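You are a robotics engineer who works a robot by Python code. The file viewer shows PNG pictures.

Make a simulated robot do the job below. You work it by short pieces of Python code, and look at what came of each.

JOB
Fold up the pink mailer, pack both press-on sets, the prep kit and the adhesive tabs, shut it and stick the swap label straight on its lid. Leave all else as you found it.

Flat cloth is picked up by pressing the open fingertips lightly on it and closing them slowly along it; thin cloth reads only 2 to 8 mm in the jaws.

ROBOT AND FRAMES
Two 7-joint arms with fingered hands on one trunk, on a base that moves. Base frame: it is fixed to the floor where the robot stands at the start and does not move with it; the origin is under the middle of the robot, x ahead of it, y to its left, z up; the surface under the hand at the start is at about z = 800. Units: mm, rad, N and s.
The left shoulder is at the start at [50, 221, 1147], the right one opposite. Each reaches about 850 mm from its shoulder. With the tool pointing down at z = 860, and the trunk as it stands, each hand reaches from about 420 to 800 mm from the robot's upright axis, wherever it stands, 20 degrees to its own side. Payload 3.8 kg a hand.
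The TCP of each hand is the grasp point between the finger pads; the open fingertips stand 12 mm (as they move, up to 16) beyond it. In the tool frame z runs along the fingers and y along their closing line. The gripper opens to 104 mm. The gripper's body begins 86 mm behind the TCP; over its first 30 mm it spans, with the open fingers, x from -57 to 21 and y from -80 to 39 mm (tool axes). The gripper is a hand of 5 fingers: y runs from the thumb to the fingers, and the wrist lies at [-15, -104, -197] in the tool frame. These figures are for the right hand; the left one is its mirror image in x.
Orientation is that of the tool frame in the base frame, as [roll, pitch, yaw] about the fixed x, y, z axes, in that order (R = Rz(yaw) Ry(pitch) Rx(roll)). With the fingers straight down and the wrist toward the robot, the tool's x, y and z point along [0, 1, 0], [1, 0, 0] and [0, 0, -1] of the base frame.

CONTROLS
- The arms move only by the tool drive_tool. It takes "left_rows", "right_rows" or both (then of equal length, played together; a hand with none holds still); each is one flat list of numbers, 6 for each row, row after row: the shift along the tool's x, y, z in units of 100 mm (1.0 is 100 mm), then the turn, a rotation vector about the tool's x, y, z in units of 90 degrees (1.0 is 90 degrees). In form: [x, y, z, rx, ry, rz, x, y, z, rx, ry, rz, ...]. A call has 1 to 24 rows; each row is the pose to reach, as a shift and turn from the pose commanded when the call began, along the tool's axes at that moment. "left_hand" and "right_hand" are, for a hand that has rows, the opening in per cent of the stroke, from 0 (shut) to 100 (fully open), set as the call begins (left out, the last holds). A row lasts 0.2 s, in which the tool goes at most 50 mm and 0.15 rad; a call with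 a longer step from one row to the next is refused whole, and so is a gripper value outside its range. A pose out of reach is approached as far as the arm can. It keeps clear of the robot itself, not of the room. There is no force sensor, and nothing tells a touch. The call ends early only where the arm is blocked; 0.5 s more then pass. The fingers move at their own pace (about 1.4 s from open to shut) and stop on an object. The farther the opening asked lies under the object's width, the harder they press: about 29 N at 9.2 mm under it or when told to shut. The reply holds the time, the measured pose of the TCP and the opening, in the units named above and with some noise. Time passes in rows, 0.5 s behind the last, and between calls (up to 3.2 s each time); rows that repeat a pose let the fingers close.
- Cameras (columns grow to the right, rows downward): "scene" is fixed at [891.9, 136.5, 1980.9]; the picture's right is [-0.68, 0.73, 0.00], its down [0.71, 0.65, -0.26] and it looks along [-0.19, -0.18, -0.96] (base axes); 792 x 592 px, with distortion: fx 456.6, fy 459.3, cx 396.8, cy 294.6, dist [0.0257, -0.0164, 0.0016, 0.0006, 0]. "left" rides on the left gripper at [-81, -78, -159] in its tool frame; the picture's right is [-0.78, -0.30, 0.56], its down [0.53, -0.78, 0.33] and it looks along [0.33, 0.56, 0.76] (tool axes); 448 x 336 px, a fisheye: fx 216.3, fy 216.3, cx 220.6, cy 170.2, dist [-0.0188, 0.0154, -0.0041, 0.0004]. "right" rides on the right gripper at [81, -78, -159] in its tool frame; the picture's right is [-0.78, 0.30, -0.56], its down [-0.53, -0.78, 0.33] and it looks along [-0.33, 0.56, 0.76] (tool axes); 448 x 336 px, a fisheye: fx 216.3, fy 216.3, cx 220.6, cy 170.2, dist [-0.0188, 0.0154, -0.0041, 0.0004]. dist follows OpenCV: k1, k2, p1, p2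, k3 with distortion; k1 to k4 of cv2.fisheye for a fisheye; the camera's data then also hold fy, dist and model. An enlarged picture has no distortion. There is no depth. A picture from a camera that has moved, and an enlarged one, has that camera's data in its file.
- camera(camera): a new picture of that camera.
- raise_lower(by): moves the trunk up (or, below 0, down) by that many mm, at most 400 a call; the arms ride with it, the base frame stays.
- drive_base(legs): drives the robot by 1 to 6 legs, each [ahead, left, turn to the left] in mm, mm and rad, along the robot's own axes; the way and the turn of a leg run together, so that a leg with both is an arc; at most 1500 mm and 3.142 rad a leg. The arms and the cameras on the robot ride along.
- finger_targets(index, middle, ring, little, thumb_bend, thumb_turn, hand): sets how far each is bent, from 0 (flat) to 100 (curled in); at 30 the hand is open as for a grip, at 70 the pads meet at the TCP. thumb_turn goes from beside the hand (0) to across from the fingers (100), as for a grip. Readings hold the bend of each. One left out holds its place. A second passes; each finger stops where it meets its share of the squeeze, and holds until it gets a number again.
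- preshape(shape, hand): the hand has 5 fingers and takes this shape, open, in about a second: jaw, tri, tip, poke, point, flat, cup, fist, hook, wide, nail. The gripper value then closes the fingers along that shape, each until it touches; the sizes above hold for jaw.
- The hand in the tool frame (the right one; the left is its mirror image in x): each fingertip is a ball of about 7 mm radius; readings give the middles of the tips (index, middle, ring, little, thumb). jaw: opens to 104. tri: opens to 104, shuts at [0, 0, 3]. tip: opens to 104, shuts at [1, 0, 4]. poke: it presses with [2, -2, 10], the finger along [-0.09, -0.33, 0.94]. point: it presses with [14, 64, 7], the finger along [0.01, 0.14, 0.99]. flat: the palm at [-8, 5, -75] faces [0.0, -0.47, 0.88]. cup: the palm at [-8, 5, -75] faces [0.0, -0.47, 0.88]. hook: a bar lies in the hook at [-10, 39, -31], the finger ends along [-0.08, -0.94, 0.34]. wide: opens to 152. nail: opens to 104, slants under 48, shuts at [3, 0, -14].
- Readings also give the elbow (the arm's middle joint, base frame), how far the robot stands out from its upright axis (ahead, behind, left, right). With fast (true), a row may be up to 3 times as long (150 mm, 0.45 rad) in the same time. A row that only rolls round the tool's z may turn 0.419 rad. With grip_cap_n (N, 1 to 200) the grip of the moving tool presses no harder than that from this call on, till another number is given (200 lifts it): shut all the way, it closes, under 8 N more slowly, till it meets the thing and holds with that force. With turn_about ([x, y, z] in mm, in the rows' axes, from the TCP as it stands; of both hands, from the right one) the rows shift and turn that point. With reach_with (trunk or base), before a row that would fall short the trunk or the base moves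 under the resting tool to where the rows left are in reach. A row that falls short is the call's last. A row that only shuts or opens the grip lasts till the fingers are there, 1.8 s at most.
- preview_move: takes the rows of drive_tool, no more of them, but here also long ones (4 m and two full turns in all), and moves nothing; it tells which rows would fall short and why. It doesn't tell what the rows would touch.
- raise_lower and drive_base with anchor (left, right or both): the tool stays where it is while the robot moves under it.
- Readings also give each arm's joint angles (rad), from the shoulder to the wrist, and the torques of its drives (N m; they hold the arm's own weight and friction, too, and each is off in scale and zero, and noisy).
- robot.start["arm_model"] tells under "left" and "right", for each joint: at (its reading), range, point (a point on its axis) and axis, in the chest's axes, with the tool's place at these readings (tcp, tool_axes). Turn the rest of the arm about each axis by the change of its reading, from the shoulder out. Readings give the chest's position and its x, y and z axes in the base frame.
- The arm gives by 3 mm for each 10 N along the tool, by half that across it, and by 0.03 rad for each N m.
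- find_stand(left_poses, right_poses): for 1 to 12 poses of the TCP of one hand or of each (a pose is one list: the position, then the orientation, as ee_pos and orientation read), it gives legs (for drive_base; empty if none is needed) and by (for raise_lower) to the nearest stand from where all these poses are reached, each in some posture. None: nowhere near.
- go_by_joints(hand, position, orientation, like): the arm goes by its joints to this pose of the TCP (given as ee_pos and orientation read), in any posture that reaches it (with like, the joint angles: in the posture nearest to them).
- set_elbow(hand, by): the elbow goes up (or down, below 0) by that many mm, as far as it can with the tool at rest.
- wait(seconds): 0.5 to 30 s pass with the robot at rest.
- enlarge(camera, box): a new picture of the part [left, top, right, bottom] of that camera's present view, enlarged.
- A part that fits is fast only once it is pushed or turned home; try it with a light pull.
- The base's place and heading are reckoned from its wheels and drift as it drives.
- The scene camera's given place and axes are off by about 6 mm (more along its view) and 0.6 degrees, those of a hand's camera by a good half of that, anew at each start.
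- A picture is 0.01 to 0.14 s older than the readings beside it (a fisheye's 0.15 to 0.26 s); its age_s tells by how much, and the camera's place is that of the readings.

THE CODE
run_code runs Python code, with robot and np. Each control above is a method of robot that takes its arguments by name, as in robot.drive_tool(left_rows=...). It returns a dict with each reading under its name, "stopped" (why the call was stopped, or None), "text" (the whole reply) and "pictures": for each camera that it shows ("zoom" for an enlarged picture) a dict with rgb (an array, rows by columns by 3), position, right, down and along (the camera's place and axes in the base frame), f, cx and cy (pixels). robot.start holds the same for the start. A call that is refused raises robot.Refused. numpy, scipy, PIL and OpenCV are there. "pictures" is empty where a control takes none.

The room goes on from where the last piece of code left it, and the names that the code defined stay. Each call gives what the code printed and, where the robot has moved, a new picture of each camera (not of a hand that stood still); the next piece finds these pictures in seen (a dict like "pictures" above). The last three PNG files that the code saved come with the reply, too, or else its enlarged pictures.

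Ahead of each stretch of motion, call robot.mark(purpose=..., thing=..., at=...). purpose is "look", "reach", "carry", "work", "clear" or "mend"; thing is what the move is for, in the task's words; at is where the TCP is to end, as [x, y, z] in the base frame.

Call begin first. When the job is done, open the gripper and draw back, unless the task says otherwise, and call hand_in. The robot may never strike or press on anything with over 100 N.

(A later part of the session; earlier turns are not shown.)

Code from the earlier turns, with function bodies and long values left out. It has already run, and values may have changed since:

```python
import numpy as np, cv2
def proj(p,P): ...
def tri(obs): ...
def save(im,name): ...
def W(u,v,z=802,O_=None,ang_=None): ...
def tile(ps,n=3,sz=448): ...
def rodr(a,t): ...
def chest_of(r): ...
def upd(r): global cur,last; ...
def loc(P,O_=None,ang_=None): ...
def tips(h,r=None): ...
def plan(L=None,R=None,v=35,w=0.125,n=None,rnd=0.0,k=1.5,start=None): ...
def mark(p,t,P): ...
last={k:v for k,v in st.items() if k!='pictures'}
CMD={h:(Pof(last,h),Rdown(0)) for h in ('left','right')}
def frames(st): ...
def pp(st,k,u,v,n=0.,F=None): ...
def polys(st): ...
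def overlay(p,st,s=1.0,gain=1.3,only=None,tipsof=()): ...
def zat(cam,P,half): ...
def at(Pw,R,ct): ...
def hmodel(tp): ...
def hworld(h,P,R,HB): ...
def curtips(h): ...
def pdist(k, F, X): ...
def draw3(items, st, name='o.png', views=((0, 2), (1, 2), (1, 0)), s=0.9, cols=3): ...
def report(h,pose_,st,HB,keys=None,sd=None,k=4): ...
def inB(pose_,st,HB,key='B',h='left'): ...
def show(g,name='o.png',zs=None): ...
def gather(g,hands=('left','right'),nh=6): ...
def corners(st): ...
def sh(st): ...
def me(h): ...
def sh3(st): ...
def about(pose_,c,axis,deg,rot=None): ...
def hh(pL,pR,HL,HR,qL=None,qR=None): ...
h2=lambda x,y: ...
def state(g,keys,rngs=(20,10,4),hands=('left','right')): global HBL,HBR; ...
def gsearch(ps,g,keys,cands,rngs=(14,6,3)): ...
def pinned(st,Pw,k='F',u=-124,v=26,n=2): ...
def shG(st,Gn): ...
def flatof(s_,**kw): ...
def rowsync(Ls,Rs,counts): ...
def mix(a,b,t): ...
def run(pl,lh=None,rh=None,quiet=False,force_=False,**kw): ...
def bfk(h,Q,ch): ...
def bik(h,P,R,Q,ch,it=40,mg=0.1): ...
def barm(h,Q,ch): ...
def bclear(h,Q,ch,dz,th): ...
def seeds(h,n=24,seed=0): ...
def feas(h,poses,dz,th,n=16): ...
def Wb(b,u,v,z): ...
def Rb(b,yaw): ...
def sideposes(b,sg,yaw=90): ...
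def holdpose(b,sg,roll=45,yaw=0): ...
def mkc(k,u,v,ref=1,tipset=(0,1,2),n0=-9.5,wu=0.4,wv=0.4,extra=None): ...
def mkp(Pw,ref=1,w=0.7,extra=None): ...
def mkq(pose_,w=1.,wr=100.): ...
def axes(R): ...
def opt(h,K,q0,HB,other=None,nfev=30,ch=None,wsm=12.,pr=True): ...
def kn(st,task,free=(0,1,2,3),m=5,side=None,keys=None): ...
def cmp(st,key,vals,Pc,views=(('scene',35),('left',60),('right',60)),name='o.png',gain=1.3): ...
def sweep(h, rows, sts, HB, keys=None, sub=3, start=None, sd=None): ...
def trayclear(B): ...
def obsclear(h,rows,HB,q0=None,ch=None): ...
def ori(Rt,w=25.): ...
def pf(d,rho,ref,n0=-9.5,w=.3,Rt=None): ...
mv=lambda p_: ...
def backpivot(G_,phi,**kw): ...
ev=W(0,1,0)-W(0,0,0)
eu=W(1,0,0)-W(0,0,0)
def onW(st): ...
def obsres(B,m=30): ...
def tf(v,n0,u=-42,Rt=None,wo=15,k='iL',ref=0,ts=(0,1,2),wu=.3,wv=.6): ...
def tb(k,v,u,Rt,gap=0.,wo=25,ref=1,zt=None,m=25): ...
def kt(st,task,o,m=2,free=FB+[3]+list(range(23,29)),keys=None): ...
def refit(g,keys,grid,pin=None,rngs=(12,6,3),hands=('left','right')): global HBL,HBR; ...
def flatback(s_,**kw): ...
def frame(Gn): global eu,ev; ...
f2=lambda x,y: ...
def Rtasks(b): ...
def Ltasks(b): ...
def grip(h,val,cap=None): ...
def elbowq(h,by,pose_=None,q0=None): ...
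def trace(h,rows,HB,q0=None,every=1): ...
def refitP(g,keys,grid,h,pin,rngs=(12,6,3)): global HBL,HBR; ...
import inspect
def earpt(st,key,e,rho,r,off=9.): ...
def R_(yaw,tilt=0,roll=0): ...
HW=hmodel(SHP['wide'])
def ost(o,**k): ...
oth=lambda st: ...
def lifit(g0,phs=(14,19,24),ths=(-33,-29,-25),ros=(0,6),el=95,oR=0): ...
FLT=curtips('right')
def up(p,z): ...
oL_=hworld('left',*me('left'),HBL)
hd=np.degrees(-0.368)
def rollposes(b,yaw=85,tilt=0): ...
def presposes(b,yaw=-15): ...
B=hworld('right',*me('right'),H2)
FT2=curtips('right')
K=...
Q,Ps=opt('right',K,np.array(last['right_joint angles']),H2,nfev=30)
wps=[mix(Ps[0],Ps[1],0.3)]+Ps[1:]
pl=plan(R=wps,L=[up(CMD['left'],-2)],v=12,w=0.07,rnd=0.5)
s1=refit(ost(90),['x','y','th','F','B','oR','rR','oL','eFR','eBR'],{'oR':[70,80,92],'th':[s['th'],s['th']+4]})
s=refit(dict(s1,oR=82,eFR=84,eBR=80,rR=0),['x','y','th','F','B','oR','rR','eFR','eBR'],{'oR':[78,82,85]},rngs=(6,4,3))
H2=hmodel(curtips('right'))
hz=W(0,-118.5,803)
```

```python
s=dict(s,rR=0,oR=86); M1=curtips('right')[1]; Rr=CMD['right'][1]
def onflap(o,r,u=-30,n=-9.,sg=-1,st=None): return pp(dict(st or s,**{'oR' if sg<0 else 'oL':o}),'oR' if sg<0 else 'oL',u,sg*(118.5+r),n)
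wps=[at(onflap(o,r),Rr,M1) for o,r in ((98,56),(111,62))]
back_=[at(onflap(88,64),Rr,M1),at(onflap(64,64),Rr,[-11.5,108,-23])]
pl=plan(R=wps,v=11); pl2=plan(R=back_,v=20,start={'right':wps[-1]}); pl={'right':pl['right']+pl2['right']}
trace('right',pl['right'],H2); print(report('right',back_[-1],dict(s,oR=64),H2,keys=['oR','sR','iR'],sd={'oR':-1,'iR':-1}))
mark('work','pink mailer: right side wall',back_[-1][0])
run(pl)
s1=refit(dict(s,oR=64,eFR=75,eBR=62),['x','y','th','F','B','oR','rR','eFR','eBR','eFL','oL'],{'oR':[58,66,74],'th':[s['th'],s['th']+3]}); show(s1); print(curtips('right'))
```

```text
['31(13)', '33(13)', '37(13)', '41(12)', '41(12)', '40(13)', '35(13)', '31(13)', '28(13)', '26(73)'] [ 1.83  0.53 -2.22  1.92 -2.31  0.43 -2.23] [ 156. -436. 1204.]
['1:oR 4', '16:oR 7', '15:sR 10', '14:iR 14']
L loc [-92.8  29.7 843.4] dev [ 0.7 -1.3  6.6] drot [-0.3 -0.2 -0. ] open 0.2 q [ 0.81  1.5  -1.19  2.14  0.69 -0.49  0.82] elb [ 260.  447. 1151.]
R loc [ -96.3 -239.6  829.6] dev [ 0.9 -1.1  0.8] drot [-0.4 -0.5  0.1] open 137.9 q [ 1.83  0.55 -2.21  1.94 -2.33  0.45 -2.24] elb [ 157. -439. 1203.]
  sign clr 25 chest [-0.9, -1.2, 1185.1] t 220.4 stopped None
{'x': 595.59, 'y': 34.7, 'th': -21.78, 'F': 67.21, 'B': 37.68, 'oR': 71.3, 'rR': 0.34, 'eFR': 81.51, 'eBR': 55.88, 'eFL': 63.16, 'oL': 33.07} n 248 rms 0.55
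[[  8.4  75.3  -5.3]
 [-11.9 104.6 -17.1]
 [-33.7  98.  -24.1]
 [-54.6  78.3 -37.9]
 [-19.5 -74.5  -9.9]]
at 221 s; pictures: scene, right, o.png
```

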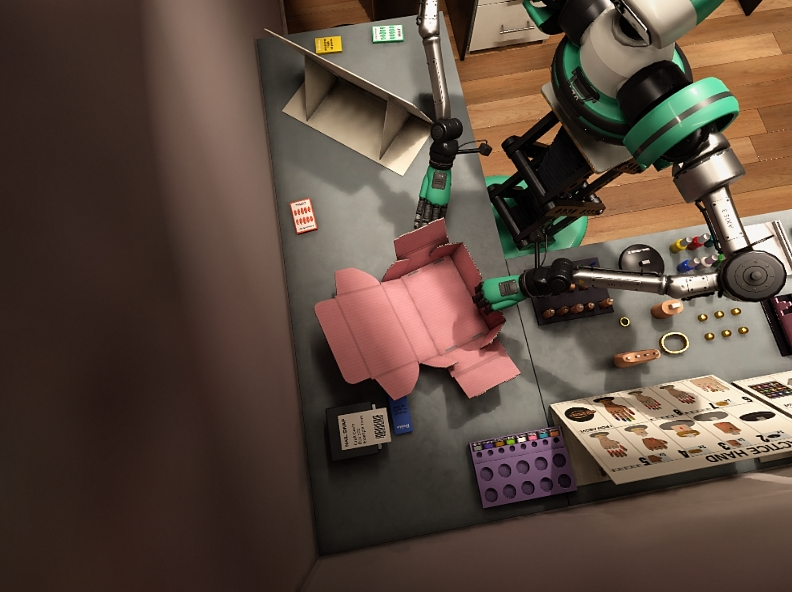

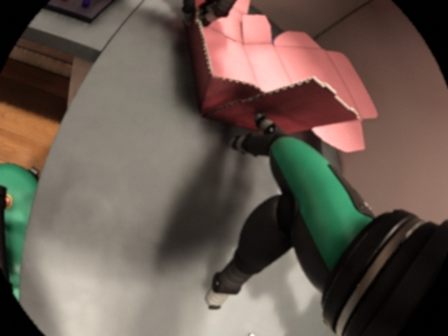

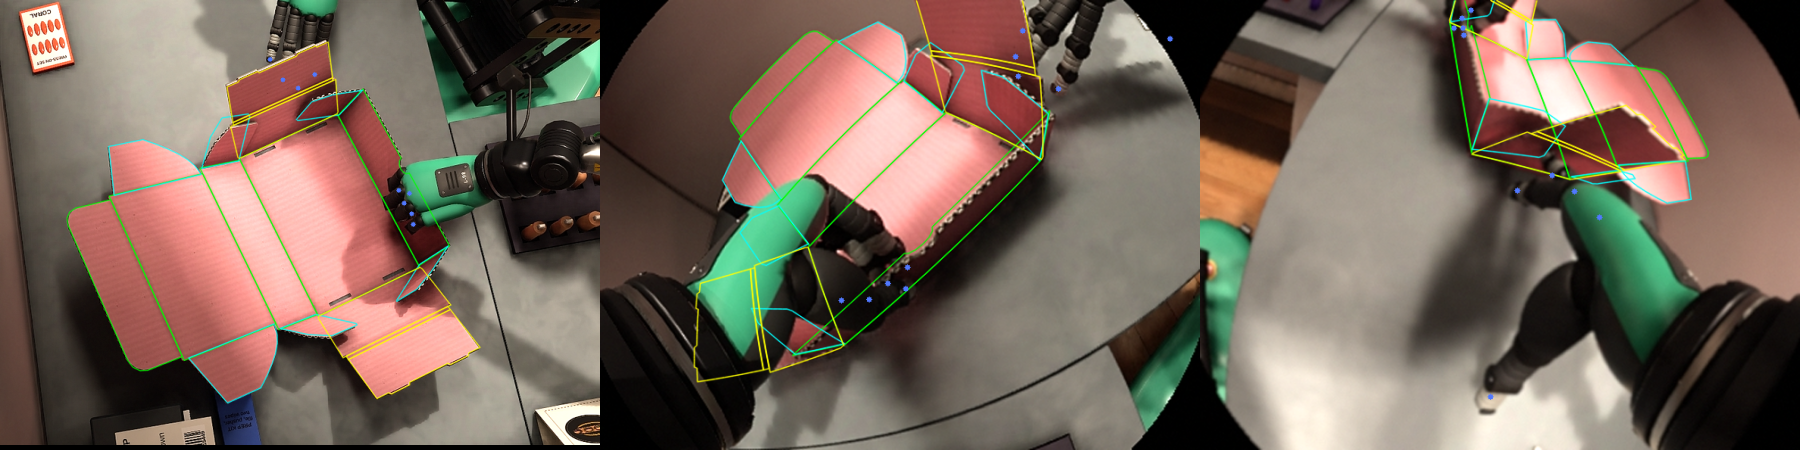

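```python
s=dict(s1,eBR=68); frame(s); VAL=np.array([2.6,82.6,-13.])
def earedge(st,key,r,off=5.5,rad=0.):
    sg=-1 if key[2]=='R' else 1; su=-1 if key[1]=='F' else 1
    rho=np.interp(r,[0,45,70],[71,68,55]); nn=np.array([0.998,0.066]) if r<43 else (np.array([0.887,0.461]) if r>47 else np.array([0.963,0.27]))
    P_=pp(st,key,su*(74.5+rho+off*nn[0]),sg*(115+r+off*nn[1]),0); c=pp(st,'base',su*74.5,0); e_=frames(st)['base'][0][:,1]; d=P_-c; d=d-(d@e_)*e_
    return P_-rad*d/np.linalg.norm(d)
KN=[(37.7,58,53,14,0,20,4),(37.7,58,53,5.5,0,20,4),(48,62,52,5.5,2,20,3),(60,67,51,5.5,2.5,21,3),(72,70,50,5.5,2.5,22,2),(83,72,49,5.5,2.5,22,0),(91.5,72,48,5.5,3,22,-5)]
PL_=[];STs=[]
for B_,e_,r_,off,rad,yaw,pit in KN:
    st=dict(s,B=B_,eBL=e_,F=70,lid=-3*np.cos(np.radians(B_))); STs.append(st); p_=at(earedge(st,'eBL',r_,off,rad),R_(yaw,pit),VAL); PL_.append(p_); Bw=hworld('left',*p_,HW)
    print(B_,loc(Bw[[0,1,4],:3]).round().tolist(),report('left',p_,st,HW,k=4),report('left',p_,st,HW,keys=['F','eFL'],k=1),report('left',p_,st,HW,keys=['dL','lid','B'],k=1),hh(p_,CMD['right'],HW,H2)[0])
L0=up(CMD['left'],7); print('wide at release',report('left',L0,s,HW,k=4),loc(hworld('left',*L0,HW)[:5,:3]).round().tolist(),obsclear('left',[L0],HW))
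m1=(CMD['left'][0]+np.array([0,0,48.])+22*eu+8*ev,R_(-6,0)); m2=up(mix(m1,PL_[0],0.8),10)
pl=plan(L=[m1,m2,PL_[0]],v=36,rnd=0.8,start={'left':L0}); print(sweep('left',pl['left'],s,HW,start=L0)); q=trace('left',pl['left'],HW); trace('left',PL_,HW,q); print(obsclear('left',pl['left']+PL_,HW))
draw3([(STs[i],[hworld('left',*PL_[i],HW),hworld('right',*CMD['right'],H2)]) for i in (1,4,6)],s,s=1.0)
```

```text
37.7 [[107.0, 138.0, 891.0], [101.0, 155.0, 888.0], [-50.0, 87.0, 902.0]] ['1:eBL 6', '0:eBL 7', '2:eBL 12', '16:eBL 15'] ['4:eFL 44'] ['0:dL 42'] d 233 L49 R15
37.7 [[103.0, 136.0, 883.0], [97.0, 153.0, 881.0], [-54.0, 85.0, 894.0]] ['1:eBL -0', '0:eBL -0', '16:eBL 7', '2:eBL 7'] ['4:eFL 41'] ['0:dL 40'] d 226 L49 R15
48 [[87.0, 132.0, 886.0], [82.0, 149.0, 884.0], [-70.0, 81.0, 894.0]] ['0:eBL -2', '1:eBL -1', '16:eBL 6', '10:eBL 8'] ['4:F 28'] ['0:dL 39'] d 220 L49 R6
60 [[70.0, 128.0, 887.0], [64.0, 144.0, 884.0], [-86.0, 74.0, 895.0]] ['0:eBL -2', '1:eBL -1', '16:eBL 7', '10:eBL 7'] ['4:F 18'] ['0:B 38'] d 213 L49 R6
72 [[53.0, 125.0, 884.0], [47.0, 141.0, 882.0], [-102.0, 68.0, 889.0]] ['0:eBL -2', '1:eBL -1', '10:eBL 6', '16:eBL 7'] ['4:F 9'] ['0:B 37'] d 203 L49 R6
83 [[39.0, 123.0, 878.0], [33.0, 139.0, 876.0], [-117.0, 66.0, 878.0]] ['0:eBL -2', '1:eBL -0', '10:eBL 6', '16:eBL 7'] ['34:F 9'] ['0:B 36'] d 192 L49 R6
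91.5 [[29.0, 122.0, 872.0], [24.0, 139.0, 870.0], [-126.0, 66.0, 857.0]] ['0:eBL -2', '1:eBL -0', '33:F 2', '10:eBL 6'] ['33:F 2'] ['0:B 35'] d 177 L49 R6
wide at release ['31:F 35', '30:F 38', '32:F 40', '35:F 47'] [[-19.0, 4.0, 870.0], [-13.0, 21.0, 867.0], [-12.0, 37.0, 869.0], [-16.0, 57.0, 884.0], [-175.0, 54.0, 845.0]] sign/poster 250 tray 54 zmin 837
['31:F 35', '32:F 39', '33:F 41', '4:F 33', '4:F 27', '2:eBL 16', '1:eBL 4', '1:eBL 4']
['249(6)', '246(6)', '243(6)', '240(6)', '239(6)', '239(6)', '240(6)', '241(6)'] [ 1.07  1.09 -1.06  1.63  0.86 -1.16  0.9 ] [ 332.  373. 1104.]
['241(6)', '240(6)', '239(6)', '238(6)', '237(6)', '234(28)', '227(28)'] [ 0.87  1.32 -1.13  2.02  0.52 -1.07  1.34] [ 286.  421. 1119.]
sign/poster 227 tray 57 zmin 845
at 221 s; pictures: o.png
```

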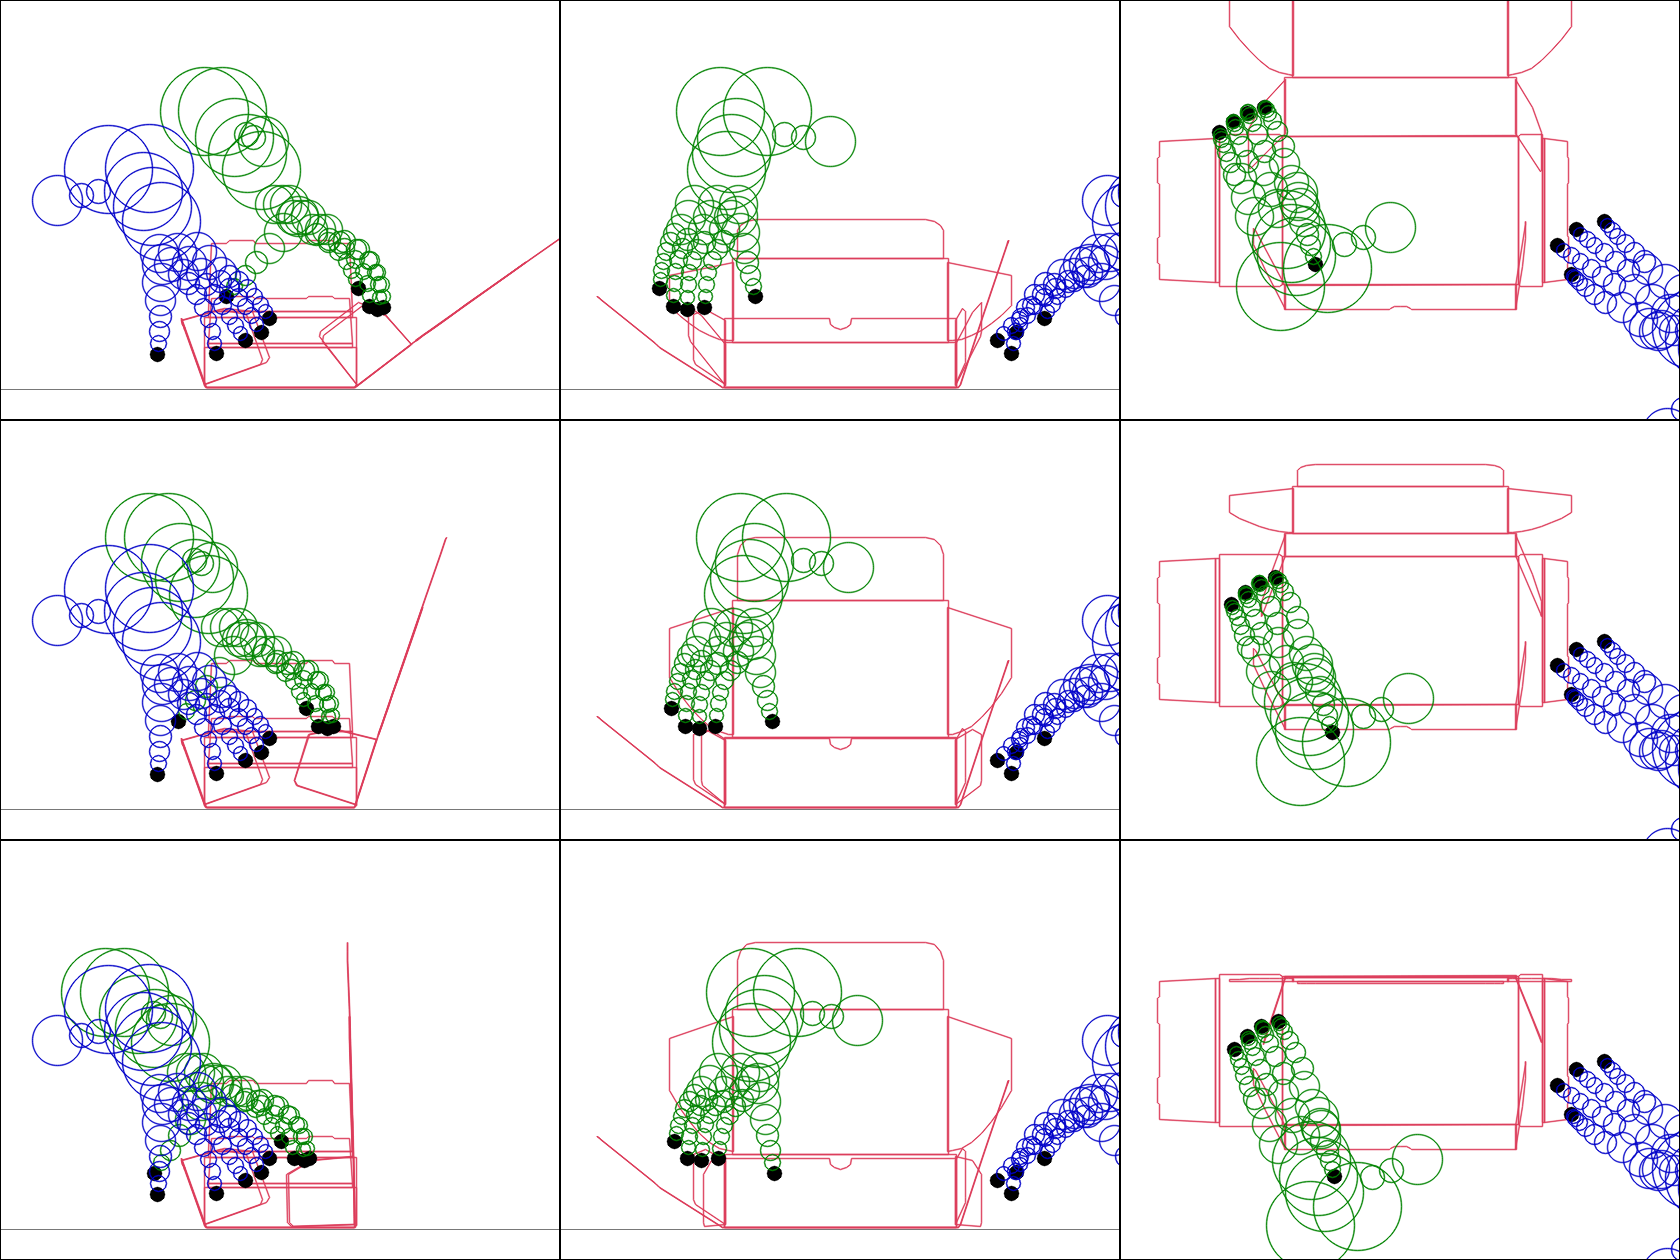

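```python
KN=[(37.7,58,53,15,0,22,4),(37.7,58,53,5.5,0,22,4),(48,63,52,5.5,2,22,3),(60,69,51,5.5,2.5,23,3),(72,74,50,5.5,2.5,24,3),(83,78,49,5.5,2.5,25,1),(91,79,48,5.5,3,25,-4)]
def pressplan(s,KN):
    PL_=[];STs=[]
    for B_,e_,r_,off,rad,yaw,pit in KN:
        st=dict(s,B=B_,eBL=e_,lid=-3*np.cos(np.radians(B_))); STs.append(st); PL_.append(at(earedge(st,'eBL',r_,off,rad),R_(yaw,pit),VAL))
    return PL_,STs
PL_,STs=pressplan(s,KN)
mark('clear','pink mailer: front wall',L0[0])
run(plan(L=[L0],n=1),quiet=True)
upd(robot.preshape(shape='wide',hand='left')); print(curtips('left'))
HWL=hmodel(curtips('left')); m2=up(mix(m1,PL_[0],0.85),22)
pl=plan(L=[m1,m2,PL_[0]],v=36,rnd=0.7); sw=sweep('left',pl['left'],s,HWL); print(sw)
assert last['left_opening']>100 and min(float(x.split()[-1]) for x in sw)>4
mark('reach','pink mailer: back wall, by its left ear',PL_[0][0])
run(pl,grip_cap_n=200)
s1=refit(s,['x','y','th','F','B','oR','eFR','eBR','eFL','eBL','oL'],{'F':[68,74]}); show(s1); print(curtips('left'))
```

```text
[[  5.9  80.9 -13.4]
 [-11.3  82.4 -11.7]
 [-27.9  78.6 -13.1]
 [-47.6  72.8 -31.9]
 [ -0.9 -79.1 -11.5]]
['31:F 34', '32:F 37', '34:F 39', '4:F 30', '4:F 30', '2:eBL 21', '1:eBL 10', '1:eBL 6']
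L loc [ 25.9 111.  888. ] dev [-2.3 -2.1  4.8] drot [0.1 0.3 0.1] open 151.9 q [ 1.1   1.08 -1.07  1.64  0.85 -1.2   0.94] elb [ 336.  372. 1103.]
R loc [-100.  -240.9  830.9] dev [-2.1 -2.1  2.1] drot [-0.4 -0.6 -0.1] open 137.9 q [ 1.83  0.55 -2.21  1.94 -2.32  0.45 -2.24] elb [ 157. -436. 1202.]
  sign clr 26 chest [-1.3, -0.1, 1183.5] t 224.8 stopped None
{'x': 595.74, 'y': 28.09, 'th': -21.42, 'F': 69.66, 'B': 35.07, 'oR': 69.42, 'eFR': 95.86, 'eBR': 79.44, 'eFL': 60.71, 'eBL': 50.84, 'oL': 20.68} n 83 rms 1.18
[[  6.5  82.2 -14.1]
 [-10.7  82.7 -12.9]
 [-27.4  83.7 -17. ]
 [-47.   78.1 -37.1]
 [  0.4 -83.9 -14.9]]
at 225 s; pictures: scene, left, o.png
```

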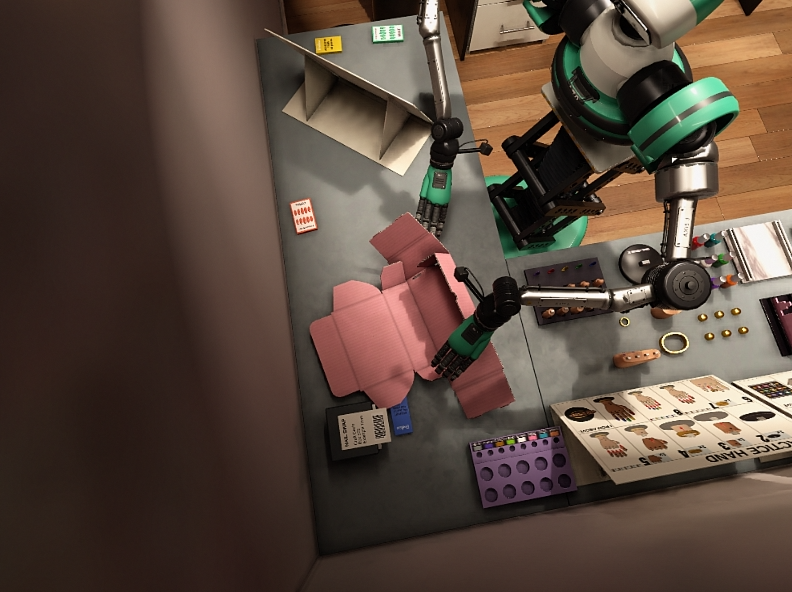

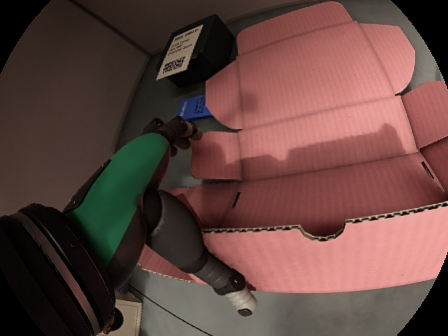

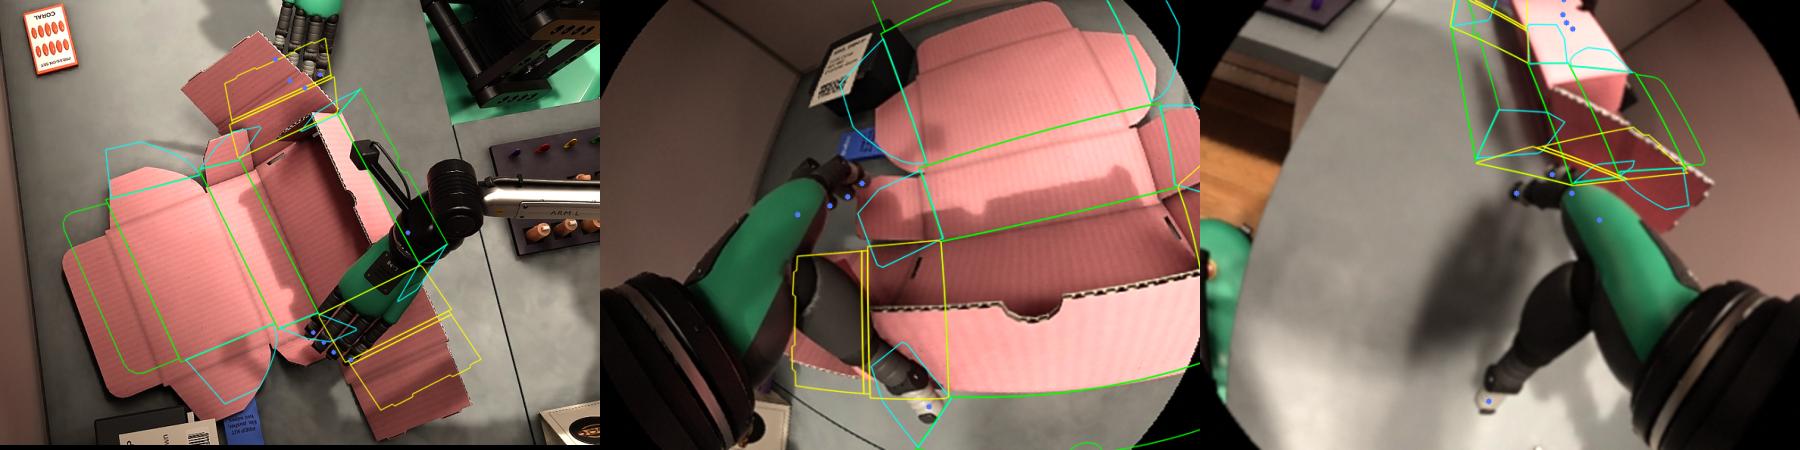

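```python
ps=gather(backpivot(s,33)); cands=[]
for ph in (28,36):
  for th_ in (-24,-20,-16):
    for dv in (0,15):
      for F_ in (70,80):
        g=dict(s,th=th_,F=F_,B=38,lid=0); g['x']+=dv*ev[0]; g['y']+=dv*ev[1]; cands.append(backpivot(g,ph))
s1=gsearch(ps,cands[0],['x','y','z','th','pitch','roll','F','B','oR','oL','eFR','eBR','eBL','lid','dL'],cands,(16,8,3)); show(s1)
HWL=hmodel(curtips('left')); print(report('left',me('left'),s1,HWL,k=6),report('right',me('right'),s1,H2,k=3)); print({k:Q_[:,2].min().round() for k,Q_ in polys(s1).items()})
```

```text
{'x': 611.51, 'y': 46.72, 'z': 848.23, 'th': -23.88, 'pitch': 36.42, 'roll': 0.26, 'F': 73.49, 'B': 44.09, 'oR': 70.43, 'oL': 26.98, 'eFR': 80.7, 'eBR': 55.98, 'eBL': 60.9, 'lid': -3.76, 'dL': -0.14} n 270 rms 0.99
['33:F -10', '34:F -6', '32:F -4', '31:F -1', '4:F -0', '30:F 10'] ['1:oR 53', '16:oR 58', '15:oR 64']
{'base': np.float64(804.0), 'F': np.float64(892.0), 'B': np.float64(804.0), 'lid': np.float64(813.0), 'T': np.float64(823.0), 'eFL': np.float64(876.0), 'eBL': np.float64(805.0), 'oL': np.float64(804.0), 'sL': np.float64(833.0), 'iL': np.float64(836.0), 'dL': np.float64(814.0), 'eFR': np.float64(872.0), 'eBR': np.float64(804.0), 'oR': np.float64(804.0), 'sR': np.float64(861.0), 'iR': np.float64(866.0), 'dR': np.float64(814.0)}
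at 225 s; pictures: o.png
```

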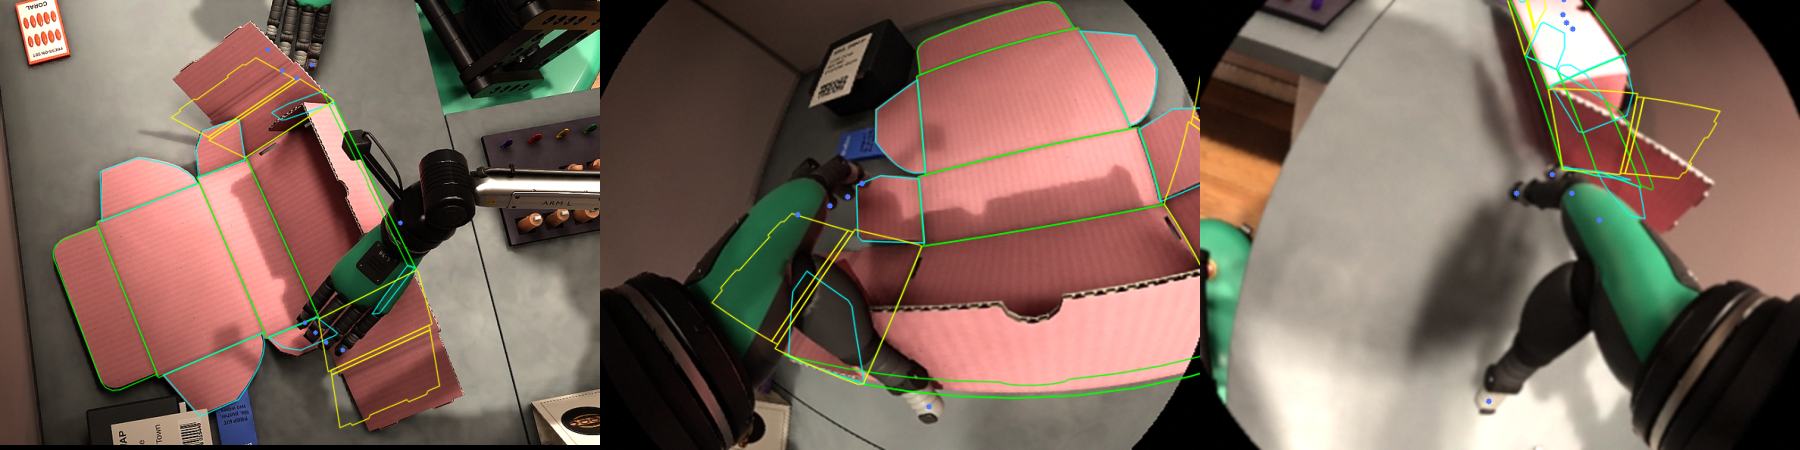

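```python
import itertools
cands=[dict(s1,F=F_,oR=o,oL=ol,rR=0,rL=3) for F_,o,ol in itertools.product((95,105,115,125),(30,42,55),(5,18))]
s2=gsearch(ps,s1,['x','y','z','th','pitch','roll','F','B','oR','oL','eFR','eBR','eBL','lid','dL','rR'],cands,(14,6,3)); show(s2)
print(report('left',me('left'),s2,HWL,k=6),report('right',me('right'),s2,H2,k=3)); print({k:Q_[:,2].min().round() for k,Q_ in polys(s2).items()})
ims=[]
for c,P_,hf in (('left',np.array([875,110,812.]),45),('scene',np.array([890,110,830.]),45),('right',pp(s2,'eFR',-110,-140),70),('left',pp(s2,'F',-130,90),80),('scene',pp(s2,'oR',0,-140),50),('left',pp(s2,'eBR',100,-130),50)):
    p=zat(c,P_,hf); ims.append(overlay(p,s2,600/p['rgb'].shape[1],gain=1.4))
save(tile(ims,3,600),'o2.png')
```

```text
{'x': 614.83, 'y': 47.47, 'z': 847.98, 'th': -24.38, 'pitch': 38.38, 'roll': 0.02, 'F': 133.63, 'B': 47.03, 'oR': 39.4, 'oL': 3.44, 'eFR': 78.41, 'eBR': 53.98, 'eBL': 59.87, 'lid': -4.59, 'dL': 0.67, 'rR': 3.6} n 421 rms 0.93
['4:base 8', '34:F 14', '1:eBL 22', '33:F 22', '2:eBL 24', '0:eBL 31'] ['22:oR 46', '1:eFR 46', '2:oR 46']
{'base': np.float64(802.0), 'F': np.float64(894.0), 'B': np.float64(802.0), 'lid': np.float64(813.0), 'T': np.float64(823.0), 'eFL': np.float64(833.0), 'eBL': np.float64(802.0), 'oL': np.float64(801.0), 'sL': np.float64(807.0), 'iL': np.float64(807.0), 'dL': np.float64(813.0), 'eFR': np.float64(827.0), 'eBR': np.float64(802.0), 'oR': np.float64(802.0), 'sR': np.float64(840.0), 'iR': np.float64(843.0), 'dR': np.float64(813.0)}
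at 225 s; pictures: o.png, o2.png
```

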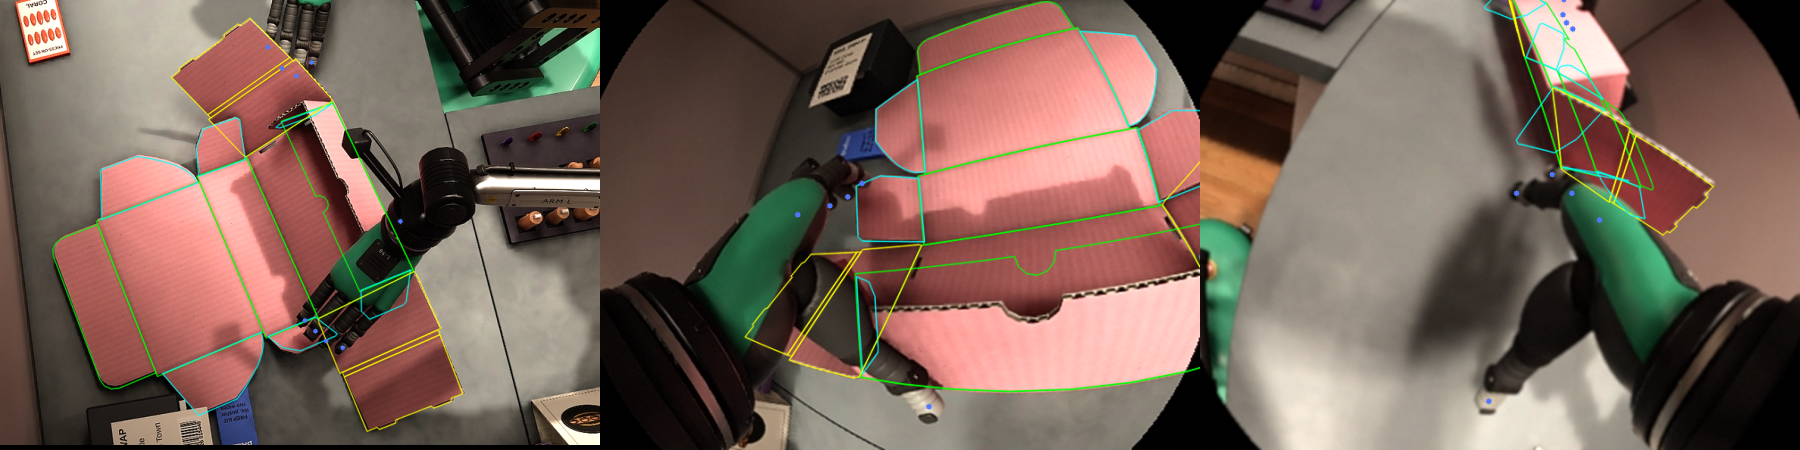

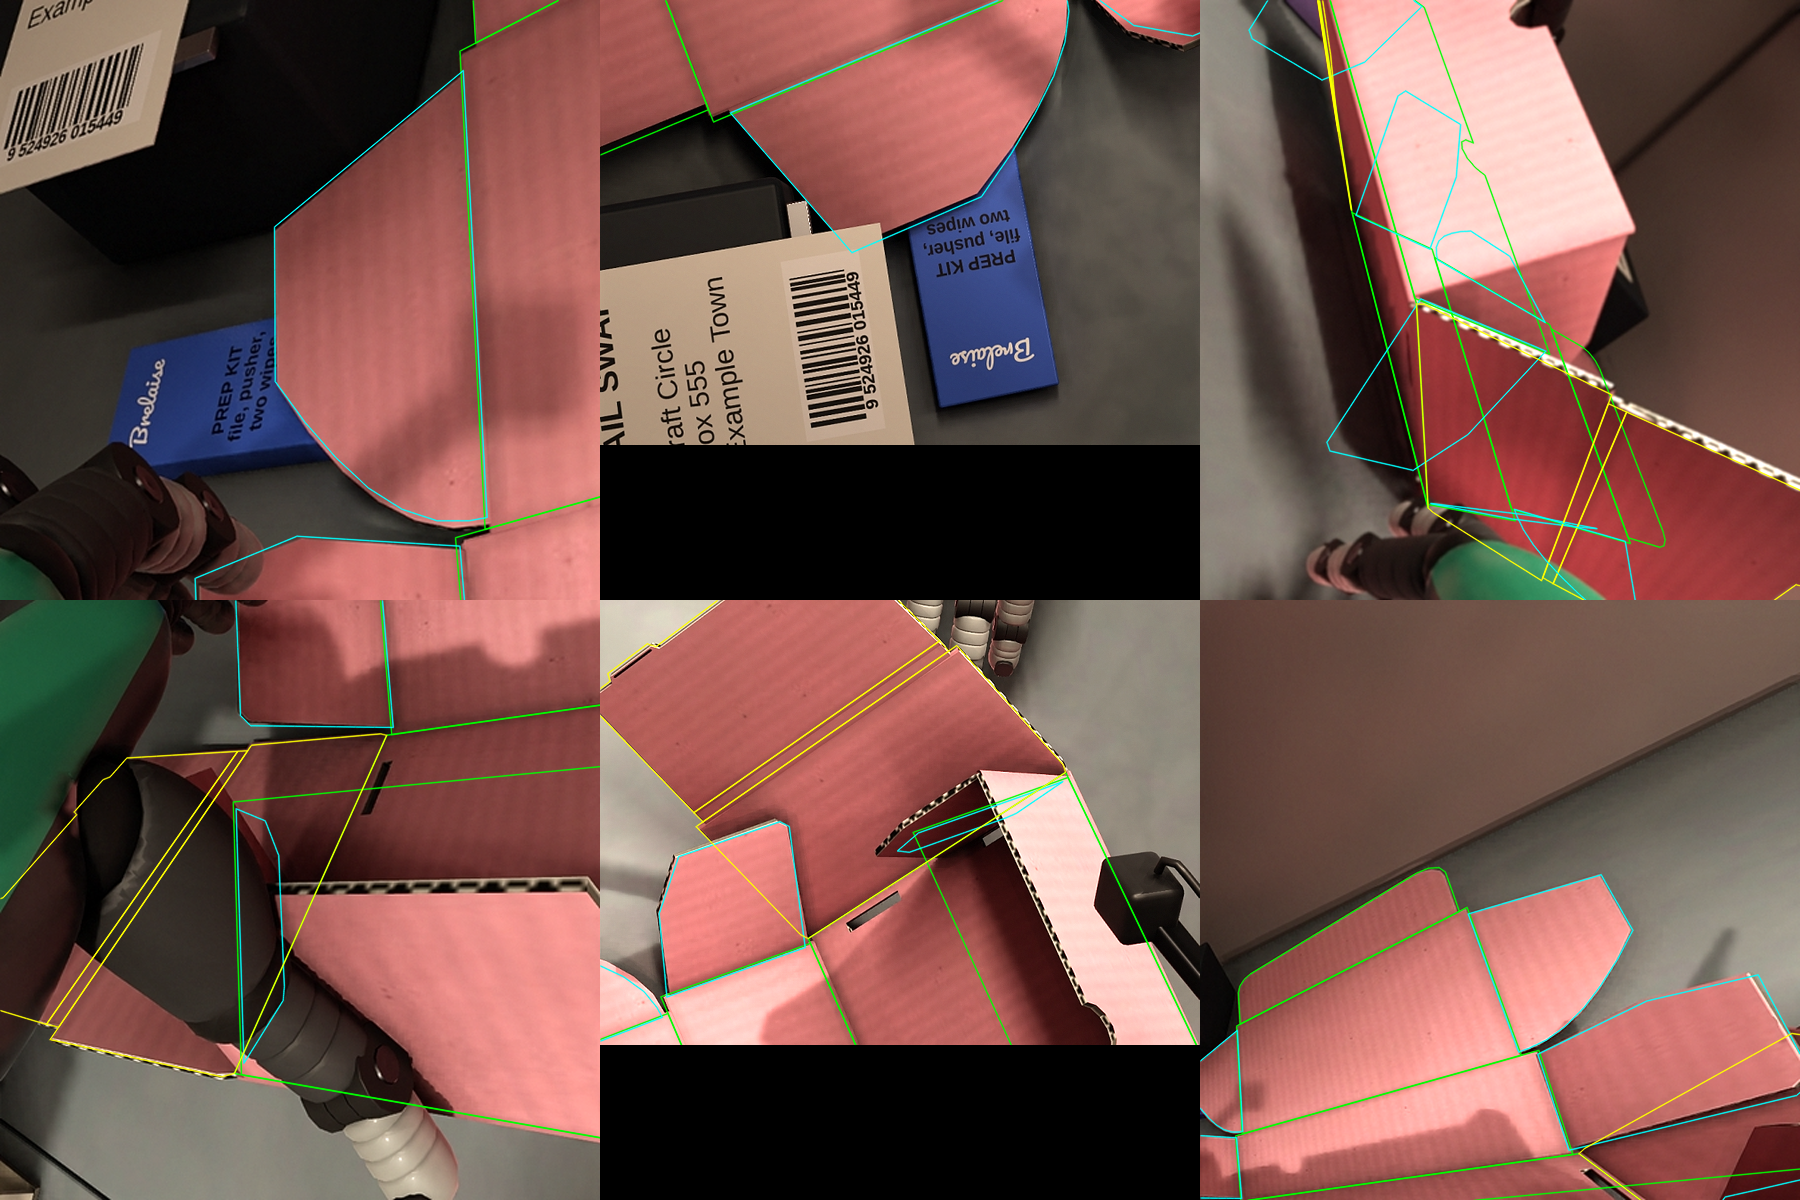

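```python
s2=gsearch(ps,s2,['x','y','z','th','pitch','F','B','oR','oL','eFR'],[dict(s2,F=F_,eFR=e_) for F_ in (84,90,96) for e_ in (72,80)],(8,5,3)); 
G=flatback(s2,F=74,B=42,oR=42,oL=12); frame(G); print({k:round(v,1) for k,v in G.items()})
print('now',report('left',me('left'),s2,HWL,k=3),loc(tips('left')).round().tolist(),loc(tips('right')).round().tolist())
print('dL-dispenser',[np.round(p_).tolist() for p_ in polys(s2)['dL'][-3:]])
MW=np.array([11,82.7,-12.5])
path=[((62,128,893),R_(18,6)),((25,100,868),R_(13,10)),((2,82,835),R_(10,12)),((-4,78,811.5),R_(10,13))]
wps=[at(W(*p_),R,MW) for p_,R in path]; pl=plan(L=wps,v=20,rnd=0.6)
for p_ in pl['left']:
    for ph in np.arange(38,-1,-1):
        st=backpivot(G,ph,B=max(42,ph+8),F=75); r_=report('left',p_,st,HWL,k=2,sd={'base':1})
        if float(r_[0].split()[-1])>=0: break
    print(ph,r_,loc(hworld('left',*p_,HWL)[[1,4],:3]).round().tolist(),report('right',CMD['right'],st,H2,k=1,sd={'oR':-1,'iR':-1}))
trace('left',pl['left'],HWL); print(obsclear('left',pl['left'],HWL),hh(pl['left'][-1],CMD['right'],HWL,H2))
```

```text
{'x': 614.85, 'y': 47.48, 'z': 847.72, 'th': -24.37, 'pitch': 38.21, 'F': 86.91, 'B': 46.87, 'oR': 39.54, 'oL': 3.48, 'eFR': 72.08} n 392 rms 0.89
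{'x': 600.3, 'y': 54.1, 'z': 803.0, 'th': -24.4, 'F': 74, 'eFL': 63.2, 'eFR': 72.1, 'B': 42, 'eBL': 59.9, 'oL': 12, 'rL': 3, 'eBR': 54.0, 'lid': -4.6, 'oR': 42, 'rR': 3.6, 'dL': 0.7}
now ['31:F -9', '32:F -3', '30:F -1'] [[103.0, 121.0, 896.0], [96.0, 137.0, 895.0], [90.0, 153.0, 899.0], [78.0, 169.0, 919.0], [-50.0, 58.0, 909.0]] [[-55.0, -196.0, 839.0], [-24.0, -180.0, 856.0], [-9.0, -196.0, 860.0], [-1.0, -226.0, 875.0], [-107.0, -339.0, 838.0]]
dL-dispenser [[863.0, 123.0, 818.0], [910.0, 102.0, 822.0], [904.0, 34.0, 823.0]]
18 ['4:F 1', '34:F 8'] [[93.0, 137.0, 891.0], [-55.0, 61.0, 905.0]] ['1:oR 20']
10 ['4:F 0', '2:eBL 9'] [[78.0, 133.0, 892.0], [-72.0, 63.0, 909.0]] ['16:oR 9']
21 ['32:F 1', '33:F 3'] [[63.0, 127.0, 892.0], [-91.0, 65.0, 911.0]] ['1:oR 25']
29 ['30:F 0', '31:F 6'] [[49.0, 118.0, 884.0], [-106.0, 61.0, 908.0]] ['1:oR 36']
26 ['27:eFL 0', '26:eFL 2'] [[35.0, 107.0, 875.0], [-121.0, 56.0, 903.0]] ['1:oR 32']
23 ['25:eFL -0', '24:eFL 1'] [[23.0, 98.0, 864.0], [-135.0, 51.0, 895.0]] ['1:oR 27']
20 ['23:eFL 0', '41:eFL 1'] [[12.0, 90.0, 850.0], [-146.0, 47.0, 884.0]] ['1:oR 23']
15 ['30:F -0', '29:F 1'] [[3.0, 82.0, 834.0], [-155.0, 43.0, 871.0]] ['1:oR 16']
4 ['1:base 0', '0:base 2'] [[-2.0, 79.0, 818.0], [-160.0, 40.0, 857.0]] ['7:iR -1']
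0 ['1:base -1', '0:base 1'] [[-4.0, 78.0, 812.0], [-161.0, 39.0, 851.0]] ['6:iR -10']
['240(6)', '239(6)', '238(6)', '238(6)', '238(6)', '238(6)', '237(6)', '237(6)', '236(6)', '235(23)'] [ 0.92  1.28 -1.15  1.91  0.96 -1.05  0.85] [ 294.  415. 1114.]
sign/poster 235 tray 62 zmin 804 ('d 177 L49 R6', [-114.0, -38.0, 1001.0], [-71.0, -217.0, 896.0])
at 225 s; pictures: none, as the robot has not moved
```

```python
za=zat('scene',np.array([905,105,870.]),22); zb=zat('left',np.array([905,105,865.]),26); zc=zat('left',np.array([930,100,860.]),50)
def gridim(p,sz=600,gain=1.6):
    f=sz/p['rgb'].shape[1]; im=cv2.resize(np.clip(p['rgb']*gain,0,255).astype('uint8'),None,fx=f,fy=f,interpolation=cv2.INTER_CUBIC); return im,f
ims=[]
for p in (za,zb,zc):
    im,f=gridim(p)
    for P_,col in (([899,105,886],(0,255,0)),([952,161,886],(0,255,0)),([987,36,886],(0,255,0)),([914,58,801],(255,0,0)),(polys(s2)['dL'][-2],(0,255,255))):
        uv=(proj(p,np.array(P_,float))[0]+.5)*f-.5; cv2.circle(im,tuple(np.clip(uv,-9999,9999).round().astype(int).tolist()),4,col,1)
    ims.append(im); print(p['rgb'].shape,f)
save(tile(ims,3,600),'o.png')
```

```text
(588, 792, 3) 0.7575757575757576
(448, 448, 3) 1.3392857142857142
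(448, 448, 3) 1.3392857142857142
at 225 s; pictures: o.png
```

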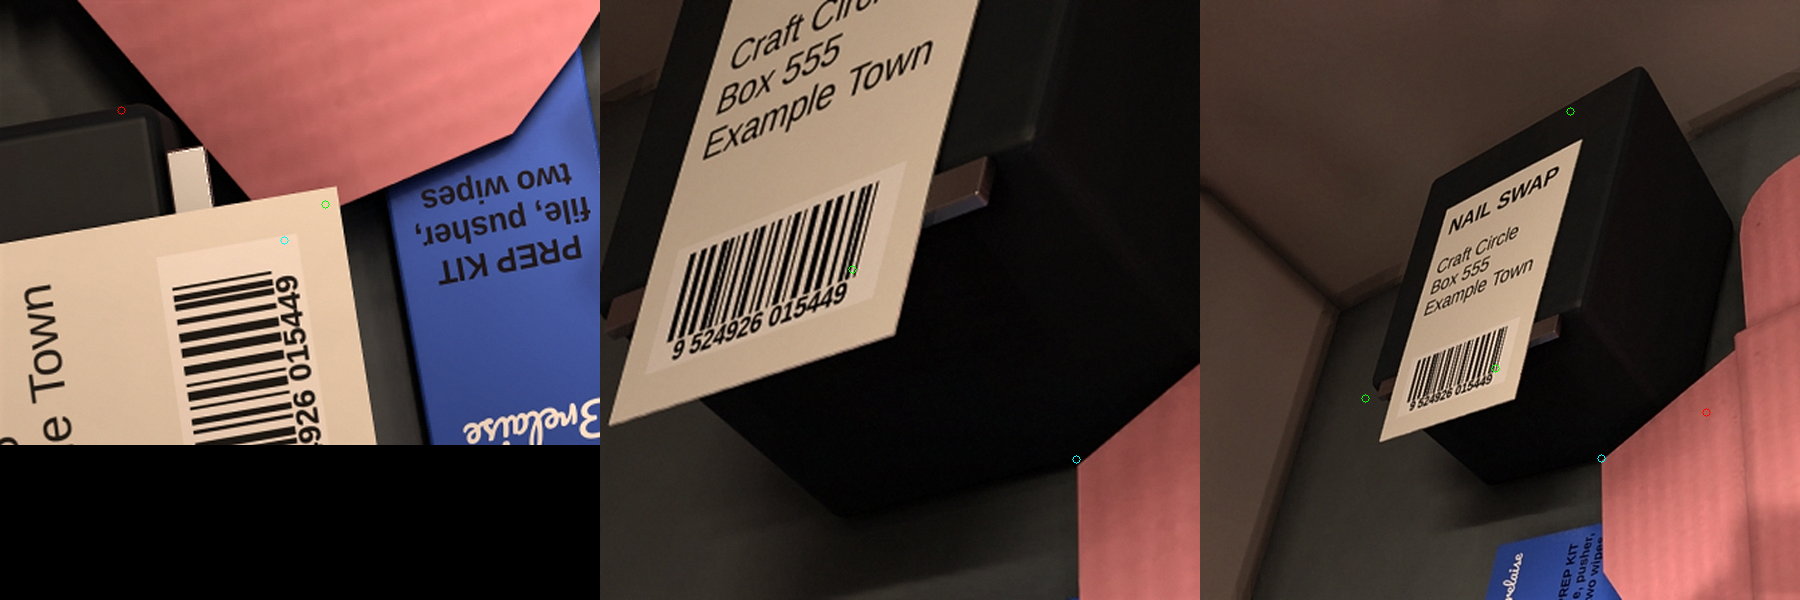

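```python
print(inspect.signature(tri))
def px(p,xy,x0,sz=600):
    f=sz/p['rgb'].shape[1]; return (np.array([xy[0]-x0,xy[1]])+.5)/f-.5
LC=tri([(za,px(za,(336,187),0)),(zb,px(zb,(894,335),600))]); print('label corner',LC)
BAR=tri([(za,px(za,(204,147),0)),(zb,px(zb,(990,168),600))]); print('bar',BAR)
LC=np.array(LC[0] if isinstance(LC,tuple) else LC); BAR=np.array(BAR[0] if isinstance(BAR,tuple) else BAR)
for ph in (38,34,30,26,22,18,14,10):
    st=backpivot(G,ph,B=max(42,ph+8.5),lid=-4); F_=frames(st); Lc=(LC-F_['dL'][1])@F_['dL'][0]; Lb=(BAR-F_['dL'][1])@F_['dL'][0]
    print(ph,Lc.round(1),pdist('dL',F_,LC[None])[2:],'bar',Lb.round(1),pdist('dL',F_,BAR[None])[2:])
```

```text
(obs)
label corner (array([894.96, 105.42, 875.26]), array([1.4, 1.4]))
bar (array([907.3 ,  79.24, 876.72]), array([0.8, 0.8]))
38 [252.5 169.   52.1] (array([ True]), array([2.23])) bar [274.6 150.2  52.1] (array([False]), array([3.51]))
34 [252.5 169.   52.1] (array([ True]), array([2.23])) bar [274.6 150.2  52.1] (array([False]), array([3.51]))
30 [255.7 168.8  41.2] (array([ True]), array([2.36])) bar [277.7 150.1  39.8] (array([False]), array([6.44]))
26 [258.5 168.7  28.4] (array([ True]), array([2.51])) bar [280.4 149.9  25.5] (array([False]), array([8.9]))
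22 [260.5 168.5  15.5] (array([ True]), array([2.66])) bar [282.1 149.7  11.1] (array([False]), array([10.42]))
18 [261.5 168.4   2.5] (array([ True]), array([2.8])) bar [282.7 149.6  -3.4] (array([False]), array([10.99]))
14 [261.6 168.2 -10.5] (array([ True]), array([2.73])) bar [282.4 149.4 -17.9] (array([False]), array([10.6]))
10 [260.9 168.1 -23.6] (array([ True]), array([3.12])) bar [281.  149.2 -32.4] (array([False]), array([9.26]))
at 225 s; pictures: none, as the robot has not moved
```

```python
def shift(G_,du,dv,dth=0,**kw): return dict(G_,x=G_['x']+du*eu[0]+dv*ev[0],y=G_['y']+du*eu[1]+dv*ev[1],th=G_['th']+dth,**kw)
G2=shift(G,-22,-5)
St=dict(s2,F=78,oL=4,eFL=63)
path=[((84,165,905),R_(14,5)),((74,200,895),R_(2,8)),((42,192,852),R_(0,10)),((36,191,846),R_(0,10))]
wA=[at(W(*p_),R,MW) for p_,R in path]; plA=plan(L=wA,v=24,rnd=0.6)
print(sweep('left',plA['left'],St,HWL),report('left',wA[-1],St,HWL,k=5),inB(wA[-1],St,HWL,'oL').round())
path=[((11,186,844),R_(0,11)),((4,184,830),R_(0,13)),((1,183,811),R_(0,15))]
wB=[at(W(*p_),R,MW) for p_,R in path]; plB=plan(L=wB,v=11,rnd=0.5,start={'left':wA[-1]})
for w_,ph in zip(wB,(36,20,0)): print(report('left',w_,backpivot(G2,ph,F=74,oL=0),HWL,k=4),loc(hworld('left',*w_,HWL)[4,:3]).round())
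print(obsclear('left',plA['left']+plB['left'],HWL)); trace('left',plA['left']+plB['left'],HWL,every=3)
o2=hworld('left',*wB[-1],HWL)
K=[kt(dict(G2,oR=42),tb('oR',-184,-38,R_(46),gap=4,m=35),o2,m=3)]
Q,Pr=opt('right',K,np.array(last['right_joint angles']),H2,nfev=30); trace('right',[mix(CMD['right'],Pr[0],.5),Pr[0]],H2)
```

```text
['31:F -13', '31:F -16', '31:F -5', '30:F 7', '30:F 24', '7:eFL 29', '7:eFL 17', '1:sL 4', '1:oL -3'] ['1:oL -3', '0:oL -1', '2:iL -1', '22:iL 8', '16:oL 8'] [[  16.  174.    8.]
 [  17.  191.    6.]
 [  16.  208.    9.]
 [   1.  229.   23.]
 [-131.  175.  -70.]]
['1:oL -0', '0:oL 1', '2:iL 3', '10:oL 10'] [-152.  175.  878.]
['1:oL -0', '0:oL 1', '2:iL 3', '5:eFL 9'] [-158.  173.  870.]
['1:oL -1', '0:oL 0', '2:iL 2', '16:oL 10'] [-159.  172.  856.]
sign/poster 140 tray 75 zmin 804
['240(6)', '211(29)', '161(29)', '153(29)', '147(23)', '140(23)'] [ 0.92  1.37 -1.11  1.61  1.34 -0.91  0.2 ] [ 280.  430. 1132.]
cost 184
[-142.0, -243.0, 825.0] y [0.62, 0.76, 0.17] z [-0.05, 0.26, -0.96] tip1 [-70.0, -174.0, 858.0] th [-172.0, -314.0, 818.0] ['13:iR -10', '14:iR -9', '15:iR -6'] zmin 811 m 0.09
['28(73)', '36(73)'] [ 1.53  0.74 -2.01  2.07 -2.64  0.46 -1.96] [ 108. -468. 1133.]
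at 225 s; pictures: none, as the robot has not moved
```

```python
path=[((84,141,922),R_(19,4)),((76,175,925),R_(10,5)),((68,198,893),R_(2,8)),((42,192,853),R_(0,10)),((36,191,847.5),R_(0,10))]
wA=[at(W(*p_),R,MW) for p_,R in path]
MR=np.array([-11.5,106,-19.]); Rw=at(Wb(G2,-58,-185,828),Rb(G2,36),MR)
plA=plan(L=wA,R=[Rw],v=26,rnd=0.6)
print(sweep('left',plA['left'],dict(St,F=87),HWL)); print(sweep('left',plA['left'],dict(St,F=76),HWL))
print(sweep('right',plA['right'],[St,dict(St,oR=48)],H2), report('right',Rw,dict(G2,oR=42),H2,sd={'oR':-1,'iR':-1}),report('right',Rw,dict(G2,oR=38),H2,sd={'oR':-1,'iR':-1},k=1)); q=trace('right',plA['right'],H2)
B=hworld('right',*Rw,H2); print((B[:,2]-B[:,3]).min(), bclear('right',q[None],chest_of(last),30,hd))
```

```text
['31:F -11', '31:F 0', '31:F 19', '31:F 29', '0:eFL 32', '0:eFL 31', '8:eFL 21', '1:sL 7', '1:oL -2']
['31:F -13', '31:F -13', '31:F 5', '31:F 16', '31:F 26', '8:eFL 30', '7:eFL 18', '1:sL 7', '1:oL -2']
['22:oR 46', '22:oR 49', '1:oR 56', '1:oR 62', '1:oR 68', '1:oR 75', '1:oR 82', '1:oR 89', '1:oR 95'] ['15:iR 12', '14:iR 13', '16:oR 15', '19:iR 16'] ['15:iR 7']
['30(73)', '40(13)', '49(13)', '59(13)', '70(13)', '76(12)', '82(12)', '87(12)', '89(11)'] [ 1.55  0.5  -2.03  2.16 -2.67  1.06 -1.65] [ 162. -425. 1132.]
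806.8 [67.82]
at 225 s; pictures: none, as the robot has not moved
```

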